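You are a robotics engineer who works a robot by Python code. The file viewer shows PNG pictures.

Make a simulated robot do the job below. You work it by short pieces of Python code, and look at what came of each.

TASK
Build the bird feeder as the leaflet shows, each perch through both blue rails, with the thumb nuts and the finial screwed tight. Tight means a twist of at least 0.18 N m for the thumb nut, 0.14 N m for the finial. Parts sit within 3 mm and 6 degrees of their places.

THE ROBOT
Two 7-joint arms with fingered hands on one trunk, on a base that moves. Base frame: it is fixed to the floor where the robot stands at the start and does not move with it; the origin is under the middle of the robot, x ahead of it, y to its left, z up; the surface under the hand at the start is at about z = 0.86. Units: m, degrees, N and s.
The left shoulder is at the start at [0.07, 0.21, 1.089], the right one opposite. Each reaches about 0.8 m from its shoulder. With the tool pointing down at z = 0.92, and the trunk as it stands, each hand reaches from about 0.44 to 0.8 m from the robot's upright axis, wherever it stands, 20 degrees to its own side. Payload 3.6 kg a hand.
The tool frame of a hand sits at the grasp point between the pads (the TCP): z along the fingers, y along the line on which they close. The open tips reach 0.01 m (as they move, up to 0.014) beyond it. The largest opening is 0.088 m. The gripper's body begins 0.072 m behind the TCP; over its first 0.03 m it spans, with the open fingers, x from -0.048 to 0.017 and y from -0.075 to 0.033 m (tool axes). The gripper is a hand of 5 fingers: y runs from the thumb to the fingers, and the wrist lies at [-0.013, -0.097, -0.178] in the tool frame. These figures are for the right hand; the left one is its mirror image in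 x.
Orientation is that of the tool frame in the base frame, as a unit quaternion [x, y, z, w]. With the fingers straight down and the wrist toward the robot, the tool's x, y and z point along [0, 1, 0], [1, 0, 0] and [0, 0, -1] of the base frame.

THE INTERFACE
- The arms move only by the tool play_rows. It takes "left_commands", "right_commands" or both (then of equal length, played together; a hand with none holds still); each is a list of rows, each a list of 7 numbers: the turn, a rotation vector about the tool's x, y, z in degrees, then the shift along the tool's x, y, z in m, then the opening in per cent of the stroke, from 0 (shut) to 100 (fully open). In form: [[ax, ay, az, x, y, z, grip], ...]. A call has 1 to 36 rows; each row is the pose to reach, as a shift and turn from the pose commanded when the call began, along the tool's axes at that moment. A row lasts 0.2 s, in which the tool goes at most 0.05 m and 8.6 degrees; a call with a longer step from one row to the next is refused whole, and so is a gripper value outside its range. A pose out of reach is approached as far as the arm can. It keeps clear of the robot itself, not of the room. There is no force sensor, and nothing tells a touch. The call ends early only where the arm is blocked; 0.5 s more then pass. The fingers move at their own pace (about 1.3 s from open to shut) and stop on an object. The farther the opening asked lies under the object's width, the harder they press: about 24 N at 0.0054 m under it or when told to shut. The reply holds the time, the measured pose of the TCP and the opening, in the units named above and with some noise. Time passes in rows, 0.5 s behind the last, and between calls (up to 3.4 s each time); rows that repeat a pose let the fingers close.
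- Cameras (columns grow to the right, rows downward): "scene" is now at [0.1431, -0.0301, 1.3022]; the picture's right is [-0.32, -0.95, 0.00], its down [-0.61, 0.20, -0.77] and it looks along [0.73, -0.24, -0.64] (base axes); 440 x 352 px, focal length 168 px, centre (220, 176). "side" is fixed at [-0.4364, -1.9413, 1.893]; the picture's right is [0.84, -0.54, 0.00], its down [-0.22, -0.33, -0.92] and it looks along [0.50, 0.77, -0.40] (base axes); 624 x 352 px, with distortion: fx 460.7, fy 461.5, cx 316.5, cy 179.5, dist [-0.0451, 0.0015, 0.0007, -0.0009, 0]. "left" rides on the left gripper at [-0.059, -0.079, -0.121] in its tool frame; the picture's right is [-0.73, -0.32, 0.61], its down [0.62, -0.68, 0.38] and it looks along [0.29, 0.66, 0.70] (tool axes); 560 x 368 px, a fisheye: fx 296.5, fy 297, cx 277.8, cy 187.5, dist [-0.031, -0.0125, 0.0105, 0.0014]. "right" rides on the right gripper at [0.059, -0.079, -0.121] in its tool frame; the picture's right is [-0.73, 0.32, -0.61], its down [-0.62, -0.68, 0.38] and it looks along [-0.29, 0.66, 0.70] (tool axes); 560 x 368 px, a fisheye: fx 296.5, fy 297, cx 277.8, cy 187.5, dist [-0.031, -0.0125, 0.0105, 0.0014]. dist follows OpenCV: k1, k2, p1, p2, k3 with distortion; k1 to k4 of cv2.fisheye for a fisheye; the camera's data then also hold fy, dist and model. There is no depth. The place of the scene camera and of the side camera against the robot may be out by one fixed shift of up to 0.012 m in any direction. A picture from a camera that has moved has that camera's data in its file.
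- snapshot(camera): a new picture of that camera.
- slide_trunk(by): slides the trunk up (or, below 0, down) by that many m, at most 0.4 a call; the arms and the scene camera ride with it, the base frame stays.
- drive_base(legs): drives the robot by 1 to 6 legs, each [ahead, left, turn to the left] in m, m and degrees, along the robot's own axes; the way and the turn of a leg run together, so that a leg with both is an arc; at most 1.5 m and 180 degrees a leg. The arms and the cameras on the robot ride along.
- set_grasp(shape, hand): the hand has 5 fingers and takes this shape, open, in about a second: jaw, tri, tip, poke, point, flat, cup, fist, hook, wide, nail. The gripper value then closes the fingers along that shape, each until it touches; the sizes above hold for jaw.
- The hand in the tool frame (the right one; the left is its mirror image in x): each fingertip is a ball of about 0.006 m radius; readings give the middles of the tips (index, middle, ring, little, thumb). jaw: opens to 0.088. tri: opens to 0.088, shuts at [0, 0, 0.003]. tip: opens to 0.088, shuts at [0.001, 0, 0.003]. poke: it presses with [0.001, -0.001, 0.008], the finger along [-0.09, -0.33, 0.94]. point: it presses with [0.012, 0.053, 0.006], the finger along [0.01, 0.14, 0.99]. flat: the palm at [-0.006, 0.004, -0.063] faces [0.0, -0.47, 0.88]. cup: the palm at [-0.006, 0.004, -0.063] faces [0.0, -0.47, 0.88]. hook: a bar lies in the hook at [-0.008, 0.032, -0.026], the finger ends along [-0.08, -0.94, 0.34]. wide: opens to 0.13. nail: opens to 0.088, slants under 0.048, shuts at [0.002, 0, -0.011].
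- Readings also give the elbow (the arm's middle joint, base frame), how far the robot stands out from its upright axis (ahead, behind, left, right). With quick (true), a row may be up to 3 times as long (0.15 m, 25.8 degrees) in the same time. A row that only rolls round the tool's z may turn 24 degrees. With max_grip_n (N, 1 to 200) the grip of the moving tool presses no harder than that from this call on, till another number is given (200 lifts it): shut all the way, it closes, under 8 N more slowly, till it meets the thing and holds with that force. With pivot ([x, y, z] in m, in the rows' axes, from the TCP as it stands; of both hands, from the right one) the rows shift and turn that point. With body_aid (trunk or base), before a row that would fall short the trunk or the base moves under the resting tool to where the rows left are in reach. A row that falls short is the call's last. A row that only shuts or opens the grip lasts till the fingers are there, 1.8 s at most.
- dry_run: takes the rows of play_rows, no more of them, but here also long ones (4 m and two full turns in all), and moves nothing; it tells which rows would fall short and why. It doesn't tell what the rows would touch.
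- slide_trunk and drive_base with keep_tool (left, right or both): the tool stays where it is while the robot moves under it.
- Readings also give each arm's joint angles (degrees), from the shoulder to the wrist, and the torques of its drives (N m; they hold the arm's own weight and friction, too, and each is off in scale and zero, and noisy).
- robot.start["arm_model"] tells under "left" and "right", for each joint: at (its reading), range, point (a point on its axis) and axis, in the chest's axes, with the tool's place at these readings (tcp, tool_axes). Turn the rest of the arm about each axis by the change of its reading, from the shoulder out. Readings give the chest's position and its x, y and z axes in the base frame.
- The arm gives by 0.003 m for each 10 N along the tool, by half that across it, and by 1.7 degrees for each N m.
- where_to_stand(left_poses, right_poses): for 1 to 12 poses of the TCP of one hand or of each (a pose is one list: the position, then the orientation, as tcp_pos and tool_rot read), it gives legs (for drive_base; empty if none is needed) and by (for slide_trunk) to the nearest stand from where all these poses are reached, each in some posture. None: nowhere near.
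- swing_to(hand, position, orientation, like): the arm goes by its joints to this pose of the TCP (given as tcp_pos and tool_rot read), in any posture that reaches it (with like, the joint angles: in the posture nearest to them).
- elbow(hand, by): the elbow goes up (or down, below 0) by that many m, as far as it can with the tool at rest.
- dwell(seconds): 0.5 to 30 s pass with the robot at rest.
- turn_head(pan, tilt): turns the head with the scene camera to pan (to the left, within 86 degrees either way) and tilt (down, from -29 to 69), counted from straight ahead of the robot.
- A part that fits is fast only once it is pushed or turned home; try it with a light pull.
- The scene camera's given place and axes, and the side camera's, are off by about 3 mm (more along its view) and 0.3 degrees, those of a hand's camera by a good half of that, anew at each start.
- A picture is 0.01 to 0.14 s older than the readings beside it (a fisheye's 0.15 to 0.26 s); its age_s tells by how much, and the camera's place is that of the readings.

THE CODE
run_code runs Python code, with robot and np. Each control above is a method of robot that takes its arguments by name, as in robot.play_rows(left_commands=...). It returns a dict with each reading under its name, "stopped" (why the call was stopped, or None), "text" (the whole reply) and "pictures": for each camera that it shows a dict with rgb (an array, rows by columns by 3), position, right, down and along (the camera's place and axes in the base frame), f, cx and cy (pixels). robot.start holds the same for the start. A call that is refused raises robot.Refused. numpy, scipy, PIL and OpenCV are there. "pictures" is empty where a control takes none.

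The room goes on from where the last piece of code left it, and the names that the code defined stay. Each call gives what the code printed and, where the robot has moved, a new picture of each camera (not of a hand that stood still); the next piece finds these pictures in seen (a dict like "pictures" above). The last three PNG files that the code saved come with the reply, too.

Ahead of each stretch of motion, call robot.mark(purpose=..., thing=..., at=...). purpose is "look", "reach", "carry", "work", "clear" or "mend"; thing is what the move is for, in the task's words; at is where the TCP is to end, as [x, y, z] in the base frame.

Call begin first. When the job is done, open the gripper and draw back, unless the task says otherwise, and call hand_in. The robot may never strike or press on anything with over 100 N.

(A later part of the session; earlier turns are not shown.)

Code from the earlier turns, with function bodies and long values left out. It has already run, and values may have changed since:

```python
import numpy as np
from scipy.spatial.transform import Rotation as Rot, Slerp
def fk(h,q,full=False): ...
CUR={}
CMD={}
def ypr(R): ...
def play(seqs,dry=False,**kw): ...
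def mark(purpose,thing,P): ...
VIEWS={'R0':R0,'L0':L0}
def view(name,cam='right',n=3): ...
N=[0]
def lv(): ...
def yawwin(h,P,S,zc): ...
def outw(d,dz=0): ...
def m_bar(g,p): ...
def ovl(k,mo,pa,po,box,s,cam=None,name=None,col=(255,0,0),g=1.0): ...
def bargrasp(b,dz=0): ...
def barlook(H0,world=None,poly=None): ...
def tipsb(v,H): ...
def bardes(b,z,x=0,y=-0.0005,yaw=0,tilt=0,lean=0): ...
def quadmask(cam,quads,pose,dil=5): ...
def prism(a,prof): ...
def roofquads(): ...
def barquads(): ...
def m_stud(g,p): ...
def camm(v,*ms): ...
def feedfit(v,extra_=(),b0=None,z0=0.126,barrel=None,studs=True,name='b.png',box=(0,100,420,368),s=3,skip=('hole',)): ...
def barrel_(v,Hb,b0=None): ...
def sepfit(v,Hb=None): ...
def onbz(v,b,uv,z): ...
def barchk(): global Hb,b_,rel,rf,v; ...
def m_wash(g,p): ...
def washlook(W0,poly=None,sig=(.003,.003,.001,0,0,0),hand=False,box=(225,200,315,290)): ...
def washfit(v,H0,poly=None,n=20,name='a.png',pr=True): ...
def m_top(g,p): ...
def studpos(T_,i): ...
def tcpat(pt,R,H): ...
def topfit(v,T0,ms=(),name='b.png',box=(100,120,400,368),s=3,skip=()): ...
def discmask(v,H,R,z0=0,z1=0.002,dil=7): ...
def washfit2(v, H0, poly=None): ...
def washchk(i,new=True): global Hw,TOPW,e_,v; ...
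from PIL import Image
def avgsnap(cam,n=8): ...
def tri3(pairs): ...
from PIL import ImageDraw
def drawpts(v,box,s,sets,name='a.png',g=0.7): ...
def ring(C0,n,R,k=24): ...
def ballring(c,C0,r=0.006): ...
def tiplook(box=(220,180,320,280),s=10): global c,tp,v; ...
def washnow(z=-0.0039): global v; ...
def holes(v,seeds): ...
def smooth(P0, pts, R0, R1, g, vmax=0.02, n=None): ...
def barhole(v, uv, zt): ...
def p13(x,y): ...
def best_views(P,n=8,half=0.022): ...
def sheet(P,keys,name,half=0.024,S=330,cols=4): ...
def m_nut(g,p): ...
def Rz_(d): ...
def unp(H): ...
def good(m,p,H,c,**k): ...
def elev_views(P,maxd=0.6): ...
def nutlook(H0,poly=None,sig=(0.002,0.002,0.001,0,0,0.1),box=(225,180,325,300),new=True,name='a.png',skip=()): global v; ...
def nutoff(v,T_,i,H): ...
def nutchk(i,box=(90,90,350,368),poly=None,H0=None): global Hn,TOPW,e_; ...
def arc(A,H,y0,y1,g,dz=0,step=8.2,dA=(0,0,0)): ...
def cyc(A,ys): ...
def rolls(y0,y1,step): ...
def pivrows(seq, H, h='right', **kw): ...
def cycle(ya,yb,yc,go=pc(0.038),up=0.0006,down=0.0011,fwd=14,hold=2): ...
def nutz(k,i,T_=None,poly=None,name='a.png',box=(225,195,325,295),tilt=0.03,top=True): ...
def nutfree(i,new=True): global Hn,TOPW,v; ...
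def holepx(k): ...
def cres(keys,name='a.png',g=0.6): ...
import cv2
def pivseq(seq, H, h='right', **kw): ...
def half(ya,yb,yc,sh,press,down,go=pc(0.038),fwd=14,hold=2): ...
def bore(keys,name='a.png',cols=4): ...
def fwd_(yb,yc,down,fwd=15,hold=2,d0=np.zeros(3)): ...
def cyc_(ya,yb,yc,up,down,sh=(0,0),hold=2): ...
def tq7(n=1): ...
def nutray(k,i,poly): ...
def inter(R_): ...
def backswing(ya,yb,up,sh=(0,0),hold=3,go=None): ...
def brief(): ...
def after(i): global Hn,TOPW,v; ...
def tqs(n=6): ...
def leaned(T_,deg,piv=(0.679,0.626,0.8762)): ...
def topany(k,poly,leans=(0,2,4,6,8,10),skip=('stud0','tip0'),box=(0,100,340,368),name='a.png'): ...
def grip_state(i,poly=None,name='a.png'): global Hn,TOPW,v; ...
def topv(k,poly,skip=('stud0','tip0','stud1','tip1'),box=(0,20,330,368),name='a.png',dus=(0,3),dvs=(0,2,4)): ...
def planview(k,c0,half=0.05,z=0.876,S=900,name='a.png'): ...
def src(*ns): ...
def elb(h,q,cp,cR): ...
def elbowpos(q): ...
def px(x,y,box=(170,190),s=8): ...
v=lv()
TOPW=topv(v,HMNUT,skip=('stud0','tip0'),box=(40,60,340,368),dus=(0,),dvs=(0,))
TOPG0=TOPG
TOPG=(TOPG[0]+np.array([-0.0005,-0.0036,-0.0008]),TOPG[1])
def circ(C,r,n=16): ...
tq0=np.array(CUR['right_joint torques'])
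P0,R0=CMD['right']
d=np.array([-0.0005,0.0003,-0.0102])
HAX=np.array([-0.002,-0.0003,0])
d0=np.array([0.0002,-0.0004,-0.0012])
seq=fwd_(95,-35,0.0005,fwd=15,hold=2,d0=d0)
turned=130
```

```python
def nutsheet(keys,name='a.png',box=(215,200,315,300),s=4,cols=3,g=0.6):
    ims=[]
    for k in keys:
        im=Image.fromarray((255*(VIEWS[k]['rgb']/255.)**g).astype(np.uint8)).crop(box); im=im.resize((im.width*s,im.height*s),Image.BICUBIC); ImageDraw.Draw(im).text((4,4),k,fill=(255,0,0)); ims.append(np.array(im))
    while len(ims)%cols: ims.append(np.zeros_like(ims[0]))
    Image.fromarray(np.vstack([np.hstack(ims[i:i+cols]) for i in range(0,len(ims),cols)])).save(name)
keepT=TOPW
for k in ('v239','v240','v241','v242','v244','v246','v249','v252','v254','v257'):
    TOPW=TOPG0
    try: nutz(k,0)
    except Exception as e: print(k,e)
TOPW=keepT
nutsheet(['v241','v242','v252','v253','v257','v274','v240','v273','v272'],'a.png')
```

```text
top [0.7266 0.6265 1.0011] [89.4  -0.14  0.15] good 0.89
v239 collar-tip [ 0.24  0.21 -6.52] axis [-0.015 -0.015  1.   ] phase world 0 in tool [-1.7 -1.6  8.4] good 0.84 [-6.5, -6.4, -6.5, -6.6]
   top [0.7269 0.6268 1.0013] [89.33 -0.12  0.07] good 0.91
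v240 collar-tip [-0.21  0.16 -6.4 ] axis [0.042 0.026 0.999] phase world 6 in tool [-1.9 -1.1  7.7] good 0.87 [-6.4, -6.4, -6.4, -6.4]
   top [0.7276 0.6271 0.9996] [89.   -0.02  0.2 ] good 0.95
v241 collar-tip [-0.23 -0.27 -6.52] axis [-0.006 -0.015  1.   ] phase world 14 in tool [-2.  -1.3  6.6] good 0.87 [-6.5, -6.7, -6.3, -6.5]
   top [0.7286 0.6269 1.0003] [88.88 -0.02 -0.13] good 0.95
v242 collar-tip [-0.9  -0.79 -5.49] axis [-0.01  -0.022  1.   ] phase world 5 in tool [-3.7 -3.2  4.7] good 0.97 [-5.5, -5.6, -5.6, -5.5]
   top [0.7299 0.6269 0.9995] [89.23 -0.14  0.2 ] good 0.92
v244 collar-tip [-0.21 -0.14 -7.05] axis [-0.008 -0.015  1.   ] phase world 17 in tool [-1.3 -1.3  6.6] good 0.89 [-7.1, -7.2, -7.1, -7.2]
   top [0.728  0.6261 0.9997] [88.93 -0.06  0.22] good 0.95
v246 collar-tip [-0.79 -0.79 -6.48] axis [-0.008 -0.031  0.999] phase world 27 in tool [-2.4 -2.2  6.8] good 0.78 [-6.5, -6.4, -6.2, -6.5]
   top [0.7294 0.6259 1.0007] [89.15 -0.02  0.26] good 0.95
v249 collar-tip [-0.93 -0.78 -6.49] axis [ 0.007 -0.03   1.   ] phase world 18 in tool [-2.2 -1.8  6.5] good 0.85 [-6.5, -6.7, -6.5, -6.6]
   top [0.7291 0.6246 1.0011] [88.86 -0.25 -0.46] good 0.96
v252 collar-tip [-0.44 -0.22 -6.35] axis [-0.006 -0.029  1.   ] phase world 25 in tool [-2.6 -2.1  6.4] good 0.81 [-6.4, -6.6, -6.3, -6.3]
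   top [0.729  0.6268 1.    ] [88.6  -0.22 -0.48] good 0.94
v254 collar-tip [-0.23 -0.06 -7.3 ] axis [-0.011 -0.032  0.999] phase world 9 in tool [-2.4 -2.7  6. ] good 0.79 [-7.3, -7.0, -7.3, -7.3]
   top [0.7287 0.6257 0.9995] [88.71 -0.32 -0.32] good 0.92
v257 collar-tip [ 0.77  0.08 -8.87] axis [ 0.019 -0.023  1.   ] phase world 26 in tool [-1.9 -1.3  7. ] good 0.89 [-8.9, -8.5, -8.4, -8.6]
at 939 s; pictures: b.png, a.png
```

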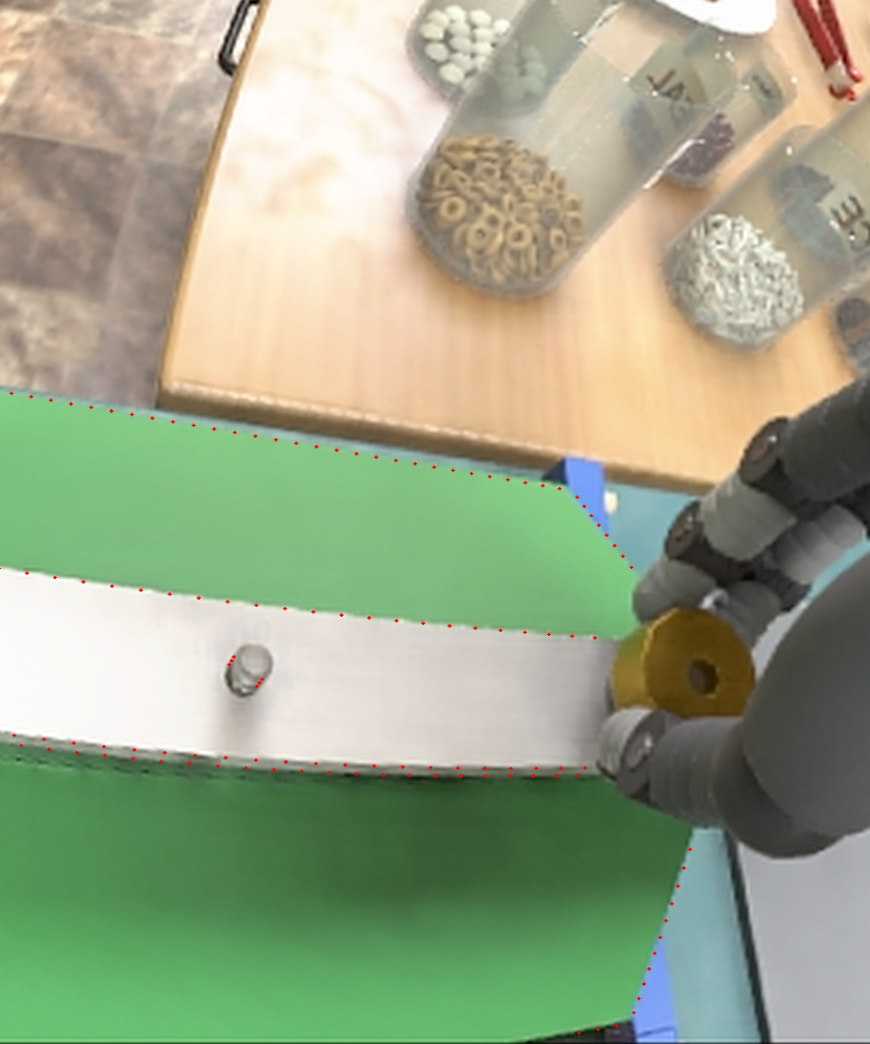

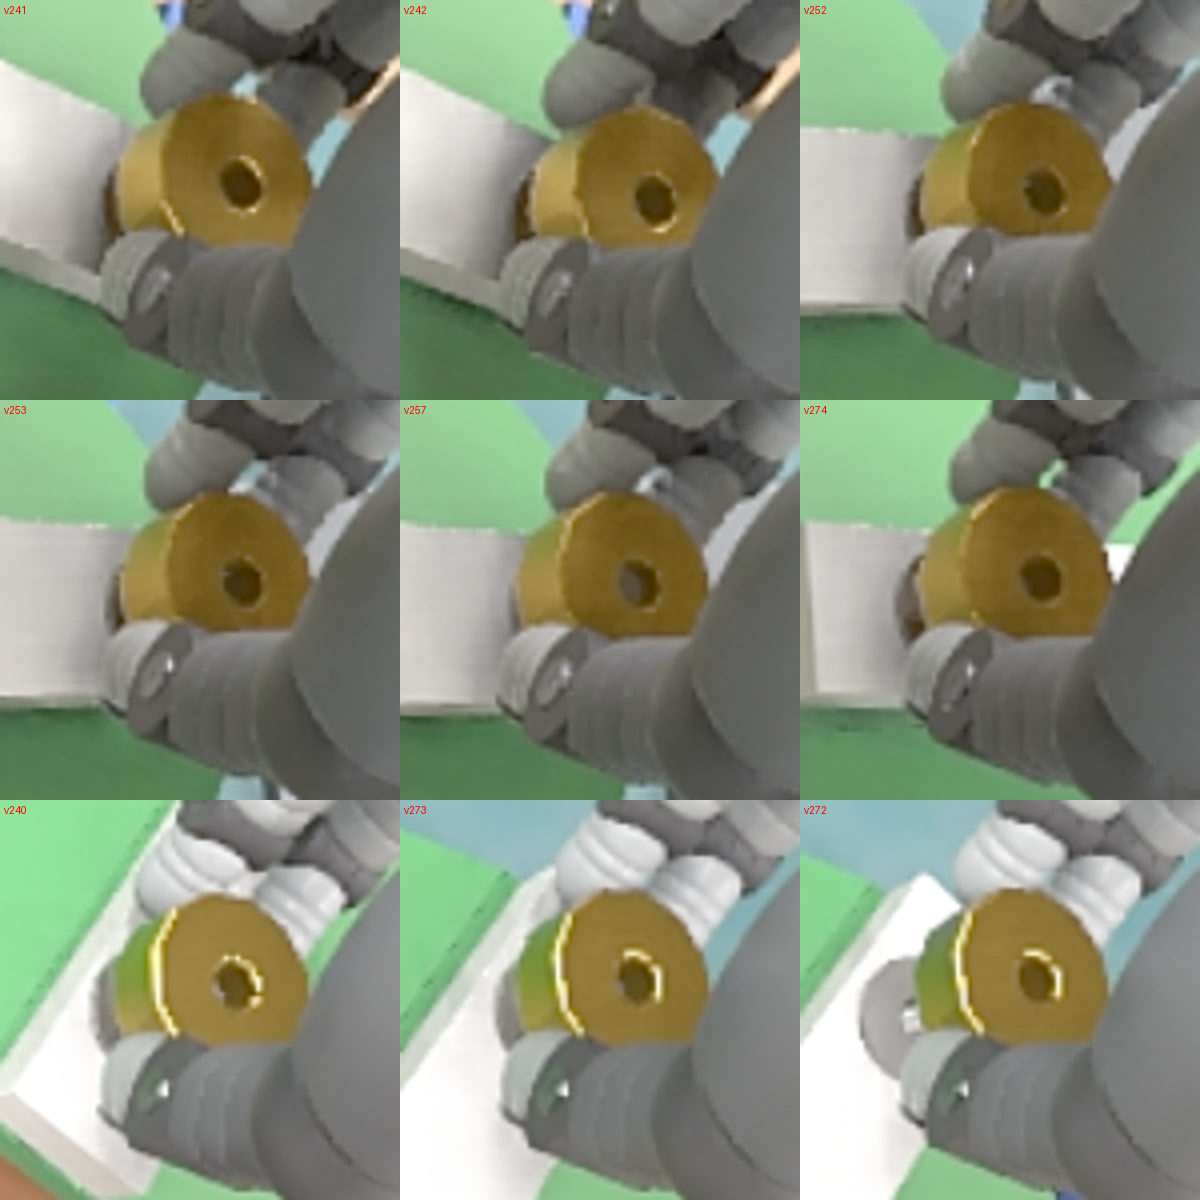

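```python
HAX=np.array([-0.0015,-0.0008,0])
pivseq(backswing(-35,106,0.0012),HAX)
TOPW=TOPG; nutfree(1)
```

```text
right P [0.7262 0.7004 1.0286] ypr [105.89   0.42   0.21] err mm [-0.1  1.  -0.7] open 0.0419 
   q [74.3, 50.5, -89.4, 45.8, 129.2, -63.3, -79.8] tq [14.91, 1.73, 3.6, -0.58, 0.4, 0.1, 0.17] elbow [0.529 0.449 1.284] clear {'leaf': 0.11, 'feeder': 0.12}
   stand [ 0.028  0.551 45.3  ] chest z 1.3426 t 942.5
   top [0.7261 0.6234 1.    ] [88.23 -0.3   0.09] good 0.97
v275 collar-tip [ 0.5   0.19 -9.35] axis [0.02  0.012 1.   ] phase world 4 in tool [-2.6 -1.9 10.1] good 0.94 [-9.4, -9.4, -9.4, -9.4]
at 943 s; pictures: scene, right, side, b.png, a.png
```

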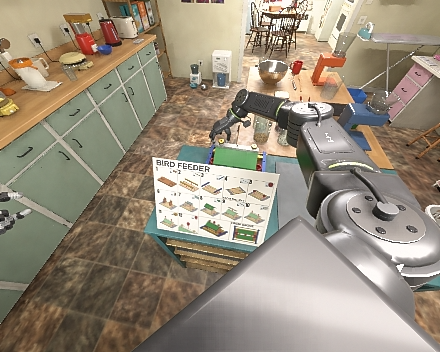

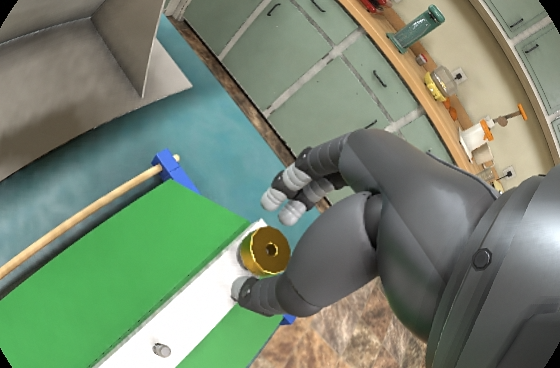

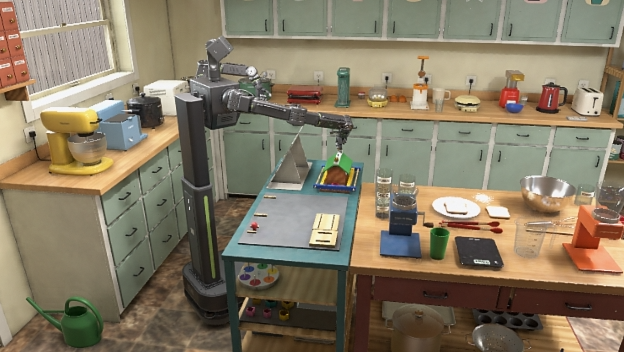

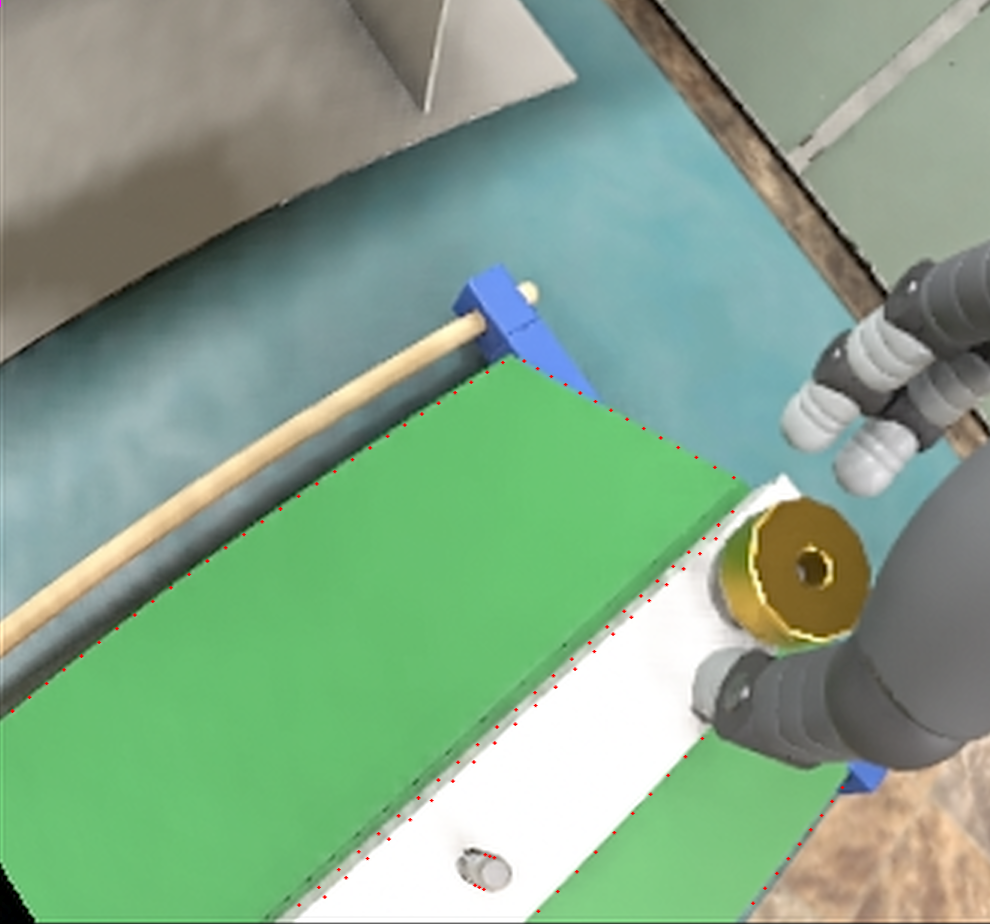

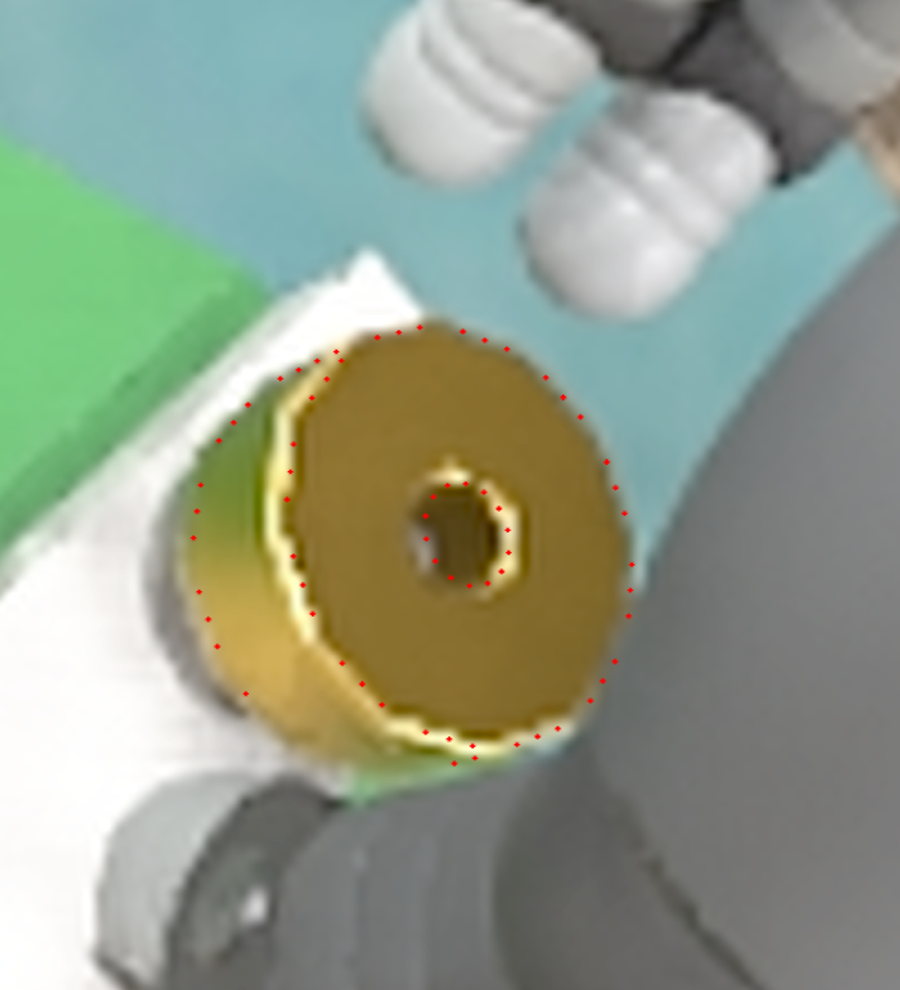

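```python
def okgrip():
    o=CUR['right_opening']; return 0.0145<o<0.022
pivseq(fwd_(106,-35,0.0004,fwd=15,hold=2,d0=np.array([0.0006,-0.0008,-0.0004])),HAX,max_grip_n=10); turned+=141
print(turned/360,okgrip()); after(1)
```

```text
right P [0.7313 0.7001 1.0277] ypr [-34.81   0.14   0.21] err mm [ 1.2  1.1 -0.8] open 0.0172 
   q [92.2, 40.7, -121.5, 70.9, 66.0, -77.1, 119.8] tq [15.11, -1.3, 5.0, -1.71, -0.3, -0.18, 0.14] elbow [0.533 0.504 1.336] clear {'leaf': 0.112, 'feeder': 0.118}
   stand [ 0.028  0.551 45.3  ] chest z 1.3422 t 945.7
0.7527777777777778 True
   top [0.7274 0.6257 0.9999] [88.81 -0.35  0.48] good 0.94
v276 collar-tip [-1.93 -0.84 -5.49] axis [-0.008 -0.024  1.   ] phase world 5 in tool [-1.9 -3.2  4.8] good 0.79 [-5.5, -5.2, -5.1, -5.4]
   tips [[6.6, 11.1, 2.9], [-6.7, 13.1, 4.1], [0.7, -18.4, 2.1]]
at 946 s; pictures: scene, right, side, b.png, a.png
```

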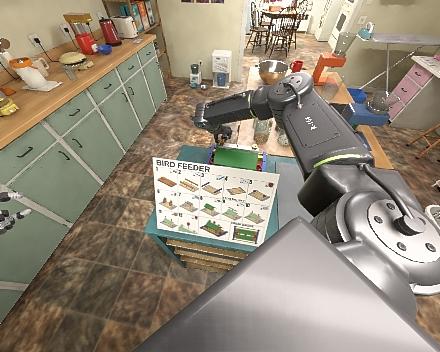

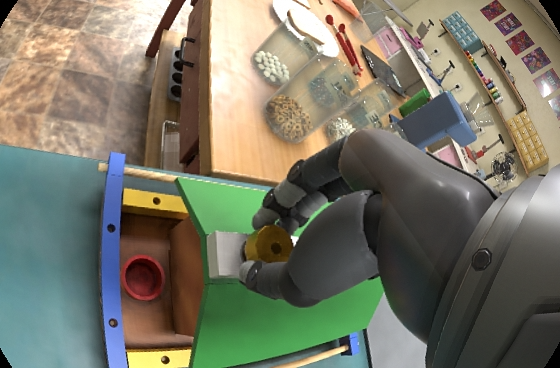

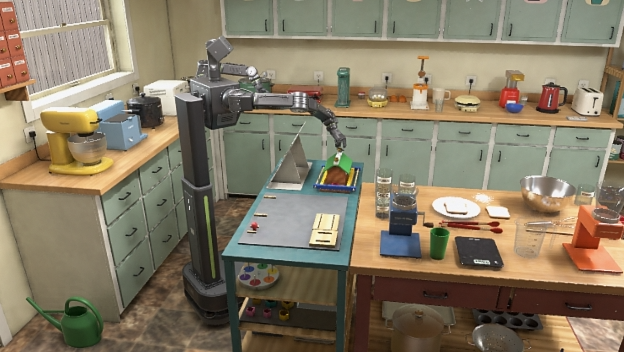

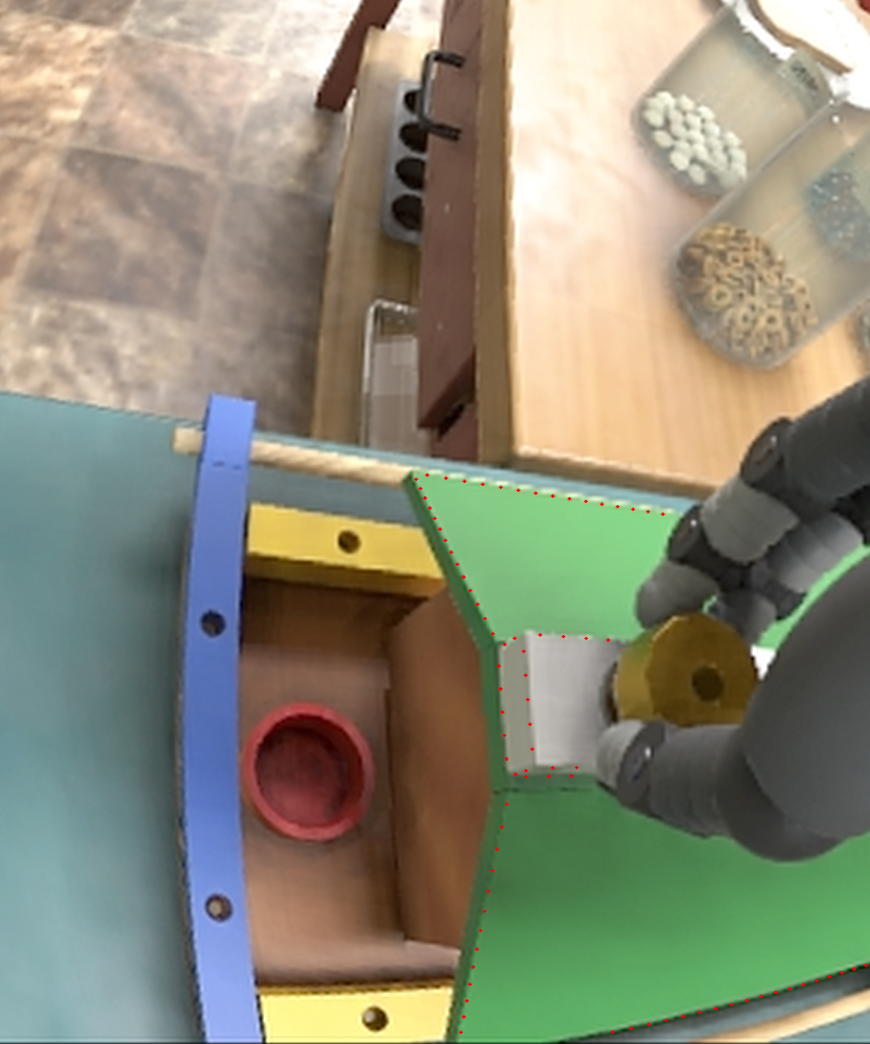

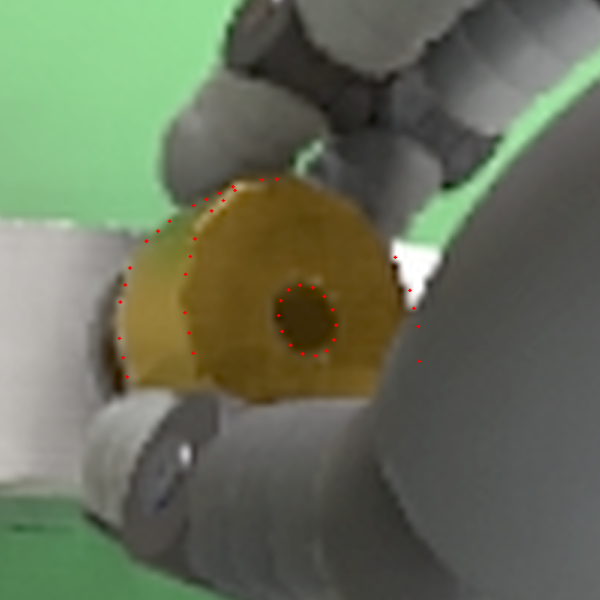

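```python
def newpivot(H):
    global HAX
    d=-(CMD['right'][1]@(np.array(H)-HAX)); HAX=np.array(H); return d
d=newpivot([-0.0012,0.0003,0]); sh=(d[0]-0.0003,d[1]+0.0004)
for i in range(3):
    pivseq(cyc_(-35,106,-35,0.0003,0.0004,sh=sh,hold=(2 if i==2 else 0)),HAX); sh=(0,0); turned+=141
    print('turns %.2f'%(turned/360),'tq7',tq7(),'tips',np.round(np.array(CUR['right_fingertips'])[0],4))
    if not okgrip() or tq7()>0.22: print('HALT'); break
after(1)
```

```text
right P [0.7295 0.7013 1.0276] ypr [-34.56  -0.21   0.14] err mm [ 0.8  1.6 -0.8] open 0.0171 
   q [92.0, 40.9, -120.4, 70.9, 65.8, -77.7, 119.2] tq [14.11, -1.18, 4.52, -1.61, -0.05, -0.28, 0.09] elbow [0.531 0.501 1.337] clear {'leaf': 0.113}
   stand [ 0.028  0.551 45.3  ] chest z 1.3415 t 953.4
turns 1.14 tq7 0.09 tips [0.0066 0.0111 0.0029]
right P [0.7294 0.7014 1.0283] ypr [-34.45   0.36   0.07] err mm [ 0.8  1.6 -0. ] open 0.0171 
   q [91.4, 40.7, -120.0, 70.6, 65.0, -77.8, 119.2] tq [14.65, -0.74, 4.41, -1.24, -0.12, -0.11, 0.14] elbow [0.53  0.503 1.334] clear {'leaf': 0.111, 'feeder': 0.119}
   stand [ 0.028  0.551 45.3  ] chest z 1.3424 t 960.5
turns 1.54 tq7 0.14 tips [0.007  0.0136 0.0021]
right P [0.7302 0.7005 1.0281] ypr [-34.81   0.16   0.33] err mm [ 1.6  0.7 -0.1] open 0.0154 
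   q [91.6, 40.5, -120.4, 70.3, 65.6, -77.6, 119.4] tq [14.41, -1.63, 4.83, -0.59, 0.09, 0.13, 0.18] elbow [0.529 0.504 1.332] clear {'leaf': 0.112, 'feeder': 0.119}
   stand [ 0.028  0.551 45.3  ] chest z 1.342 t 967.9
turns 1.93 tq7 0.18 tips [0.0076 0.0108 0.0031]
   top [0.7266 0.6264 1.0007] [87.7  -0.22  0.54] good 0.91
v277 collar-tip [-0.88 -0.28 -6.92] axis [ 0.002 -0.026  1.   ] phase world 24 in tool [-1.2 -2.3  6.3] good 0.80 [-6.9, -7.1, -7.0, -7.2]
   tips [[7.6, 10.8, 3.1], [-6.5, 13.9, 4.0], [-1.7, -17.9, 2.3]]
at 968 s; pictures: scene, side, b.png, a.png
```

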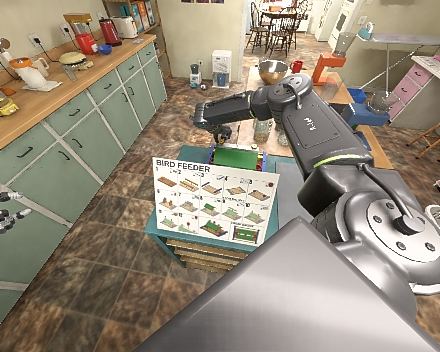

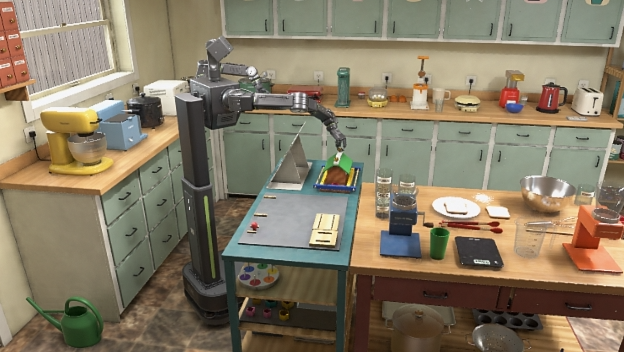

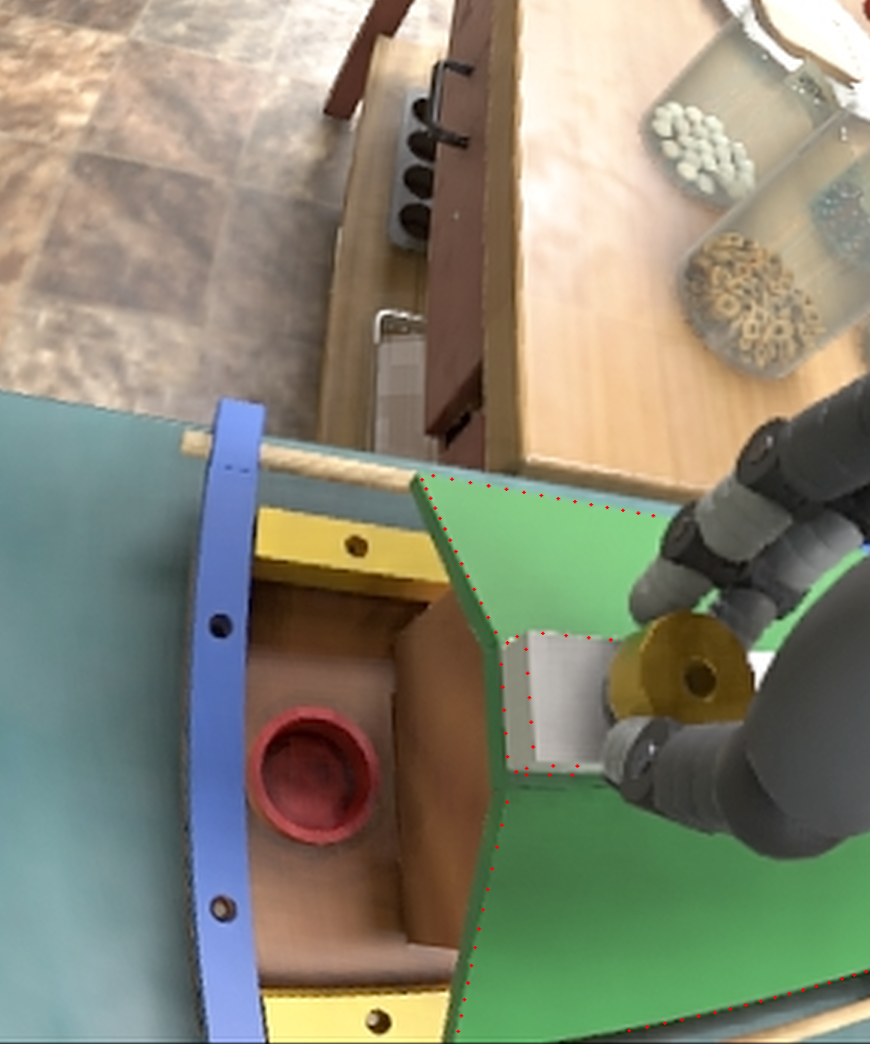

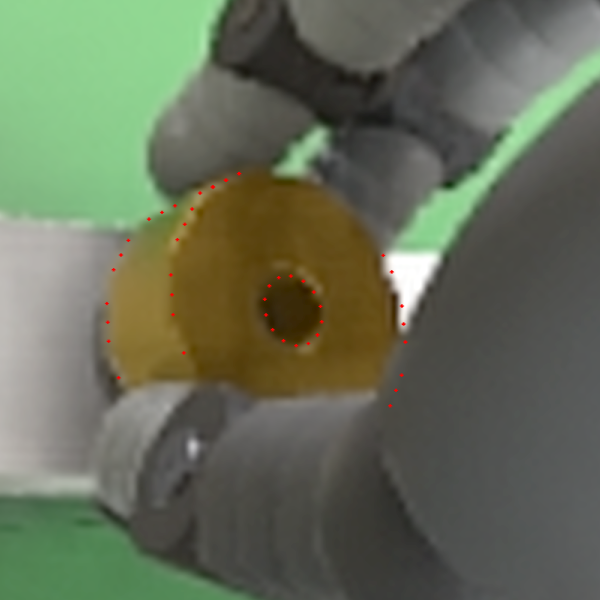

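```python
def jac(q,H=np.zeros(3),h='right'):
    p0,R0=fk(h,q); J=np.zeros((6,7))
    for i in range(7):
        dq=np.zeros(7); dq[i]=0.01; p1,R1=fk(h,q+dq)
        J[:3,i]=R0.T@((p1+R1@H)-(p0+R0@H))/np.radians(0.01); J[3:,i]=Rot.from_matrix(R0.T@R1).as_rotvec()/np.radians(0.01)
    return J
qn=np.array(CUR['right_joint angles']); J=jac(qn,np.array([-0.001,-0.002,0.003])); print(np.round(J.T,3))
base=np.mean([[15.11,-1.3,5.0,-1.71,-0.3,-0.18,0.14],[14.11,-1.18,4.52,-1.61,-0.05,-0.28,0.09],[14.65,-0.74,4.41,-1.24,-0.12,-0.11,0.14]],axis=0)
s=robot.snapshot(camera='right'); print([k for k in s.keys()]); print(s.get('right_joint torques'))
sd=np.array([0.4,0.4,0.3,0.2,0.08,0.08,0.04])
def wrench(dt,J):
    A=J.T[:,[0,1,2,5]]/sd[:,None]; C=np.linalg.inv(A.T@A); return C@A.T@(dt/sd),np.sqrt(np.diag(C))
print(wrench(np.array(CUR['right_joint torques'])-base,J))
```

```text
[[ 0.314  0.056 -0.524 -0.175  0.985  0.   ]
 [-0.267  0.478  0.004  0.02   0.004  1.   ]
 [ 0.251 -0.21  -0.204  0.635  0.772 -0.016]
 [-0.059 -0.35   0.105  0.373 -0.324 -0.869]
 [-0.089 -0.149  0.084  0.851 -0.254  0.46 ]
 [ 0.176 -0.095  0.039  0.491  0.696 -0.524]
 [ 0.033  0.009 -0.007 -0.     0.602  0.799]]
['stopped', 'text', 'taken', 'pictures']
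None
(array([ 0.76066664, -1.71685098,  1.00765588,  0.04754478]), array([0.39313467, 0.40348133, 0.68393274, 0.04550037]))
at 968 s; pictures: none, as the robot has not moved
```

```python
for i in range(2):
    pivseq(cyc_(-35,106,-35,0.0002,0.0004,sh=((0.0003,-0.0004) if i==0 else (0,0)),hold=(2 if i==1 else 0)),HAX); turned+=141
    print('turns %.2f'%(turned/360),'tq7',tq7(),'tips',np.round(np.array(CUR['right_fingertips'])[[0,1,4]]*1000,1).tolist(),np.round(wrench(np.array(CUR['right_joint torques'])-base,J)[0],2))
    if not okgrip() or tq7()>0.22: print('HALT'); break
after(1); nutsheet(['v253','v254','v255','v256','v257','v274','v276','v277',v],'b.png',box=(235,210,305,280),s=6,g=0.5)
```

```text
right P [0.7296 0.7004 1.0274] ypr [-34.81  -0.23   0.03] err mm [ 0.7  1.  -0.6] open 0.0165 
   q [91.2, 41.1, -119.2, 70.8, 65.0, -78.2, 119.1] tq [15.24, -1.63, 5.03, -1.11, -0.14, -0.1, 0.09] elbow [0.531 0.497 1.332] clear {'leaf': 0.112, 'feeder': 0.118}
   stand [ 0.028  0.551 45.3  ] chest z 1.3406 t 975.3
turns 2.32 tq7 0.09 tips [[7.9, 12.0, 2.5], [-8.3, 13.6, 3.0], [0.2, -17.0, 2.4]] [ 0.04 -1.1  -1.17 -0.05]
right P [0.73   0.7004 1.0277] ypr [-34.69   0.24   0.09] err mm [ 1.   1.1 -0.1] open 0.017 
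   q [92.7, 40.5, -121.6, 70.9, 66.3, -77.6, 119.5] tq [14.79, -2.04, 4.66, -1.24, -0.11, 0.05, 0.12] elbow [0.53  0.503 1.333] clear {'leaf': 0.111, 'feeder': 0.119}
   stand [ 0.028  0.551 45.3  ] chest z 1.3387 t 982.9
turns 2.71 tq7 0.12 tips [[6.9, 11.7, 2.3], [-8.3, 13.6, 3.0], [1.4, -17.1, 1.9]] [ 0.84 -0.76  0.37 -0.03]
   top [0.7265 0.6275 1.0008] [88.19 -0.27  0.63] good 0.90
v278 collar-tip [-1.56 -0.41 -7.91] axis [-0.002 -0.009  1.   ] phase world 26 in tool [-0.3 -2.6  6.3] good 0.81 [-7.9, -8.1, -8.2, -8.5]
   tips [[6.9, 11.7, 2.3], [-8.3, 13.6, 3.0], [1.4, -17.1, 1.9]]
at 983 s; pictures: scene, side, a.png, b.png
```

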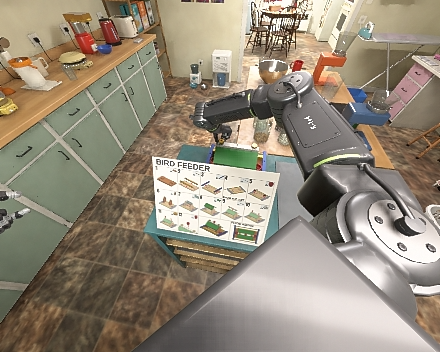

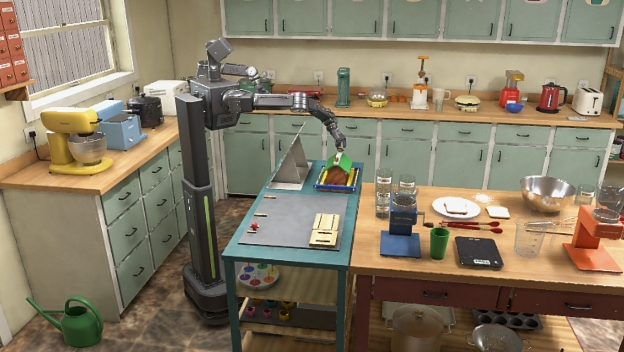

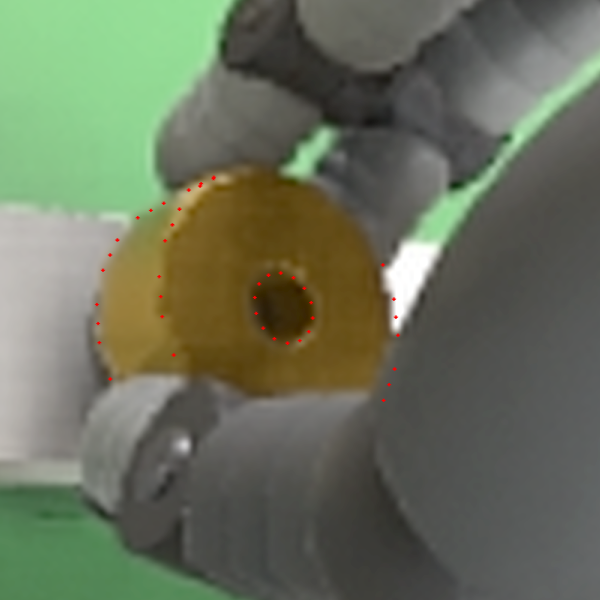

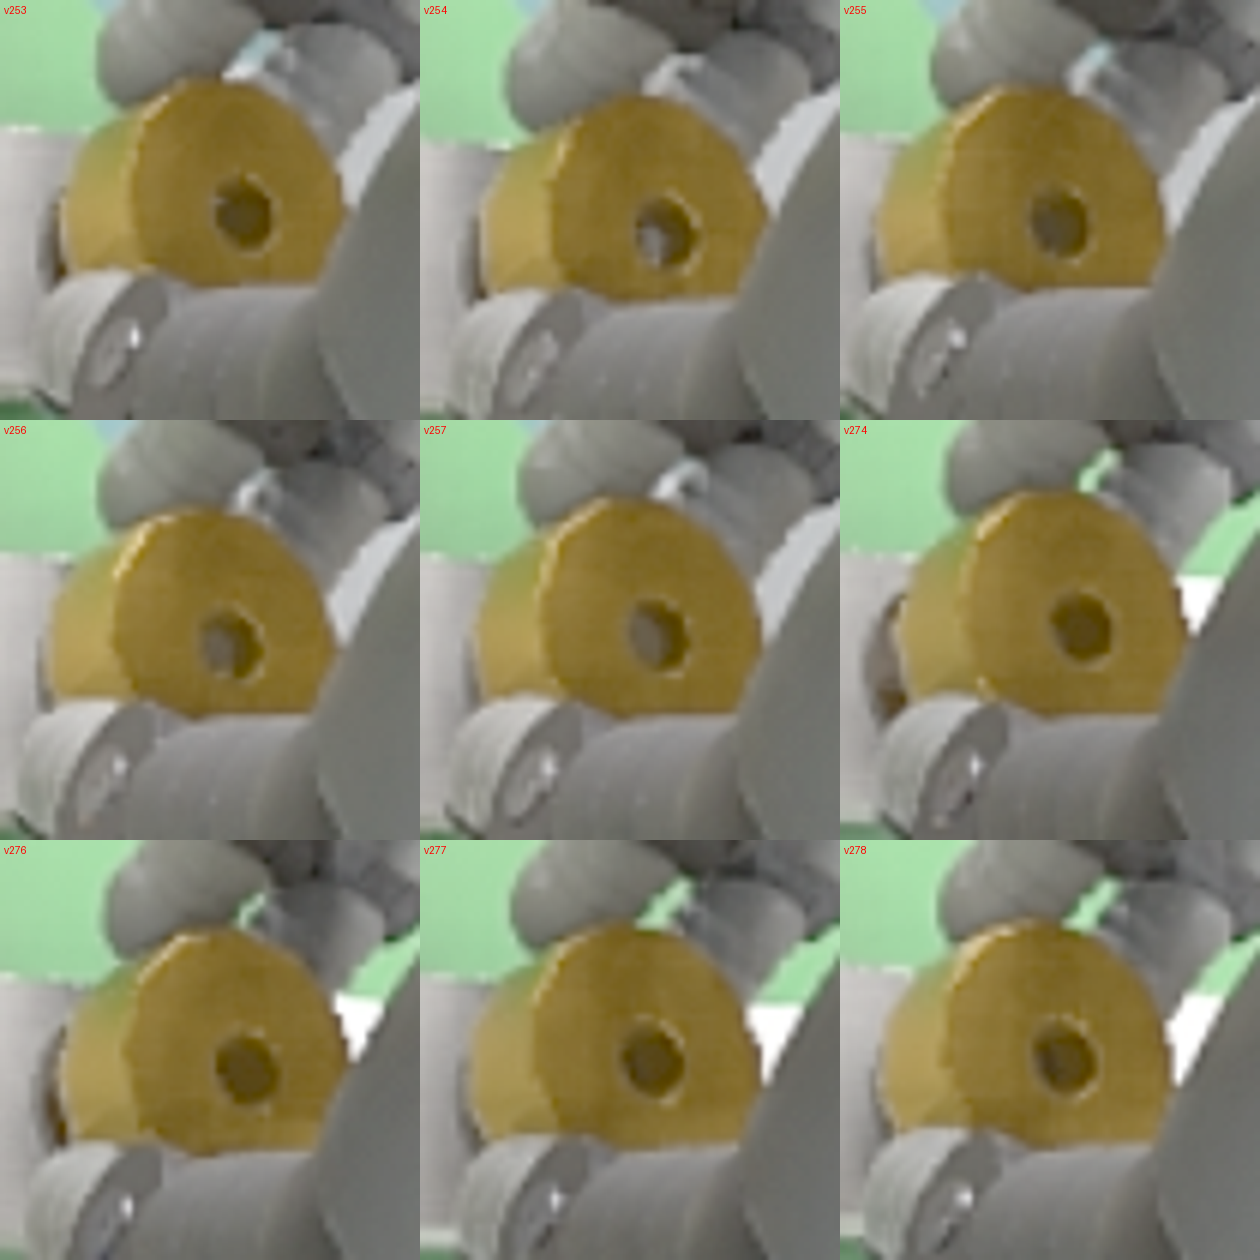

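```python
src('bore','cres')
N[0]+=1; v=lv(); view(v,'right',12)
def boresheet(keys,name='a.png',cols=4,half=9,S=300):
    ims=[]
    for k in keys:
        im=VIEWS[k]['rgb'].astype(float); sub=im[232:262,260:292]; gr=cv2.GaussianBlur(sub[...,0],(0,0),2.5); y,x=np.unravel_index(np.argmin(gr[6:-4,6:-8]),gr[6:-4,6:-8].shape); y+=238; x+=266
        a=im[y-half:y+half+1,x-half:x+half+1]; ref=np.median(a[...,0]); a=np.clip(a/ref*200,0,255)
        b=a[...,2]-0.15*a[...,0]; b=np.clip(128+(b-np.median(b))*3,0,255)
        A=np.array(Image.fromarray(a.astype(np.uint8)).resize((S,S),Image.BICUBIC)); Bq=np.array(Image.fromarray(b.astype(np.uint8)).convert('RGB').resize((S,S),Image.BICUBIC))
        I=Image.fromarray(np.vstack([A,Bq])); ImageDraw.Draw(I).text((4,4),k,fill=(255,0,0)); ims.append(np.array(I))
    while len(ims)%cols: ims.append(np.zeros_like(ims[0]))
    Image.fromarray(np.vstack([np.hstack(ims[i:i+cols]) for i in range(0,len(ims),cols)])).save(name)
boresheet(['v252','v253','v254','v255','v256','v257','v274','v276','v277',v],cols=5,S=260)
```

```text
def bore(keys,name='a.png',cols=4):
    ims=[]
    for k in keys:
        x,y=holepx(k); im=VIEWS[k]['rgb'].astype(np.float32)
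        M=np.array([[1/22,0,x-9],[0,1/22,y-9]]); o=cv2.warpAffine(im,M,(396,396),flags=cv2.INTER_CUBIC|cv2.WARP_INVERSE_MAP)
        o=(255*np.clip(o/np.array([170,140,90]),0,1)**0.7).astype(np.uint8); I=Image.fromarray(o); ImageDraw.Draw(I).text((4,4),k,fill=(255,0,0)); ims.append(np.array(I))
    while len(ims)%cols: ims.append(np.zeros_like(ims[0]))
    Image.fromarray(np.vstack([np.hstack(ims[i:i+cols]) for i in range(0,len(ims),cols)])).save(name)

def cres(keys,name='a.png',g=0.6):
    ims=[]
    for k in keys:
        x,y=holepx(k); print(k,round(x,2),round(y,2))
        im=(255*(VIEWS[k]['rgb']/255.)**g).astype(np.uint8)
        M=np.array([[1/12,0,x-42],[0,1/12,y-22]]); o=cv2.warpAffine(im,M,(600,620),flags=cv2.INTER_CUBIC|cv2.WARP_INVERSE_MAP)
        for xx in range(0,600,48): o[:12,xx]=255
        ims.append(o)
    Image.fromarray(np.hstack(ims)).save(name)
at 983 s; pictures: a.png
```

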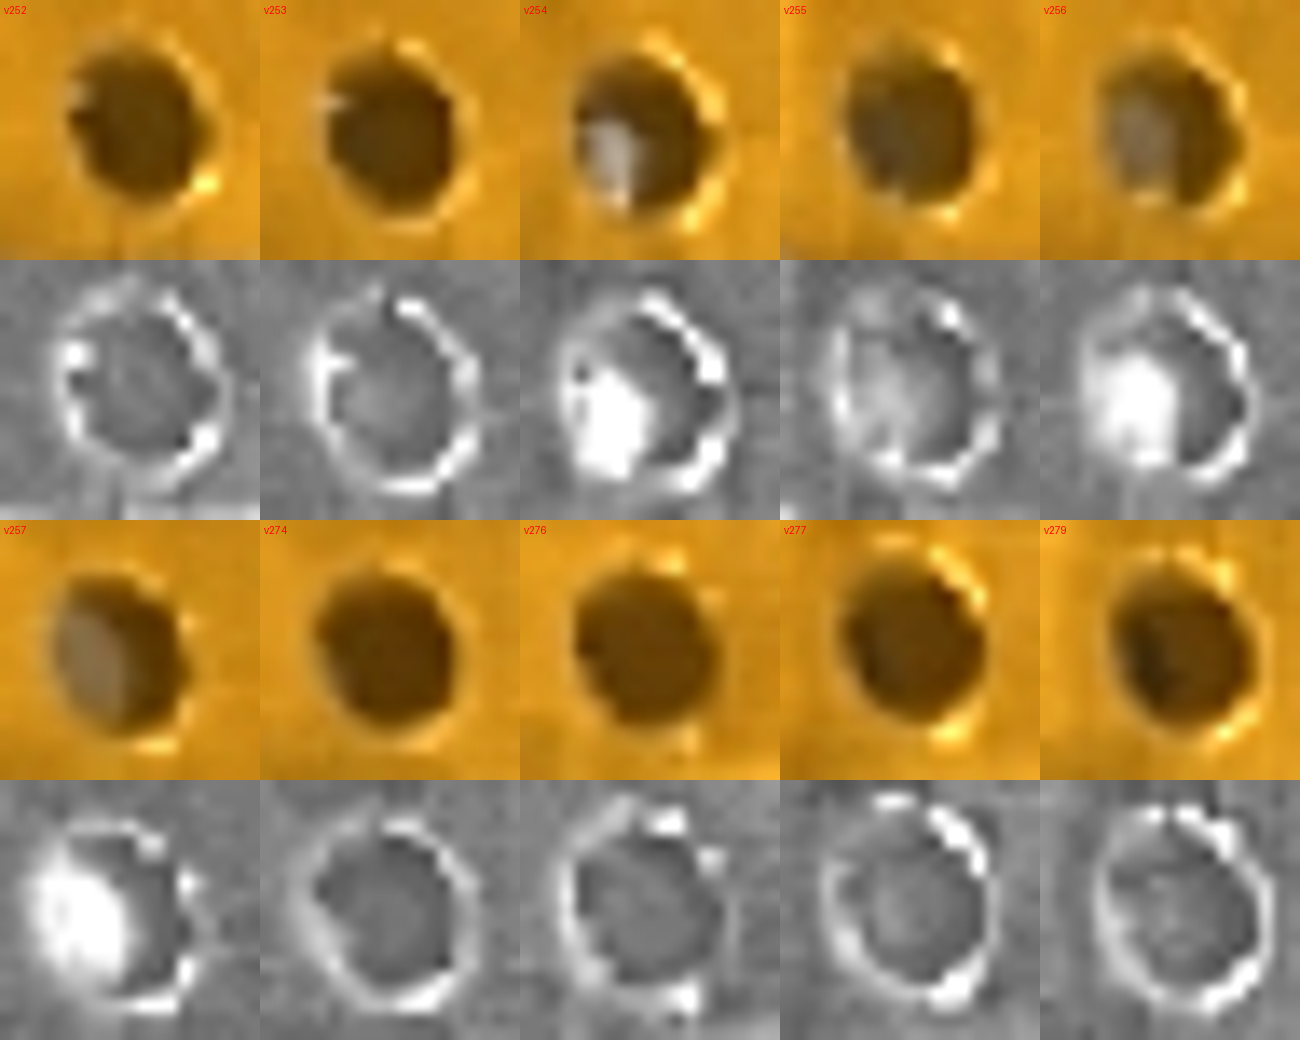

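```python
pivseq(cyc_(-35,106,-35,0.0,0.0004,hold=0),HAX); turned+=141
print('turns %.2f'%(turned/360),'tq7',tq7(),'tips',np.round(np.array(CUR['right_fingertips'])[[0,1,4]]*1000,1).tolist(),np.round(wrench(np.array(CUR['right_joint torques'])-base,J)[0],2))
if okgrip():
    pivseq(backswing(-35,106,0.0),HAX); TOPW=TOPG; nutfree(1)
    boresheet(['v275',v,'v248','v251'],name='c.png',cols=4,S=300)
```

```text
right P [0.7297 0.7008 1.0271] ypr [-34.69   0.13   0.1 ] err mm [ 0.7  1.4 -0.3] open 0.019 
   q [91.8, 40.6, -120.6, 70.6, 65.6, -77.8, 119.4] tq [15.41, -0.3, 4.51, -1.78, -0.47, -0.21, 0.13] elbow [0.533 0.504 1.336] clear {'leaf': 0.112, 'feeder': 0.118}
   stand [ 0.028  0.551 45.3  ] chest z 1.3411 t 990.5
turns 3.10 tq7 0.13 tips [[7.6, 13.3, 2.9], [-6.7, 15.1, 3.2], [-0.4, -15.5, 1.1]] [ 0.45  1.16 -0.71 -0.04]
right P [0.7265 0.7011 1.0279] ypr [106.23   0.2    0.16] err mm [-0.9  3.5  0.5] open 0.0415 
   q [74.0, 49.8, -89.1, 44.4, 129.2, -63.7, -80.7] tq [14.9, 2.12, 3.91, -0.24, 0.42, 0.1, 0.19] elbow [0.53  0.449 1.28 ] clear {'leaf': 0.108, 'feeder': 0.118}
   stand [ 0.028  0.551 45.3  ] chest z 1.3434 t 994.2
   top [0.7266 0.6241 0.9982] [88.15 -0.28  0.12] good 0.93
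v280 collar-tip [ -0.51   0.12 -10.87] axis [0.012 0.022 1.   ] phase world 2 in tool [-0.8 -0.8  9.8] good 0.81 [-10.9, -10.9, -10.9, -11.0]
at 994 s; pictures: scene, right, side, b.png, a.png, c.png
```

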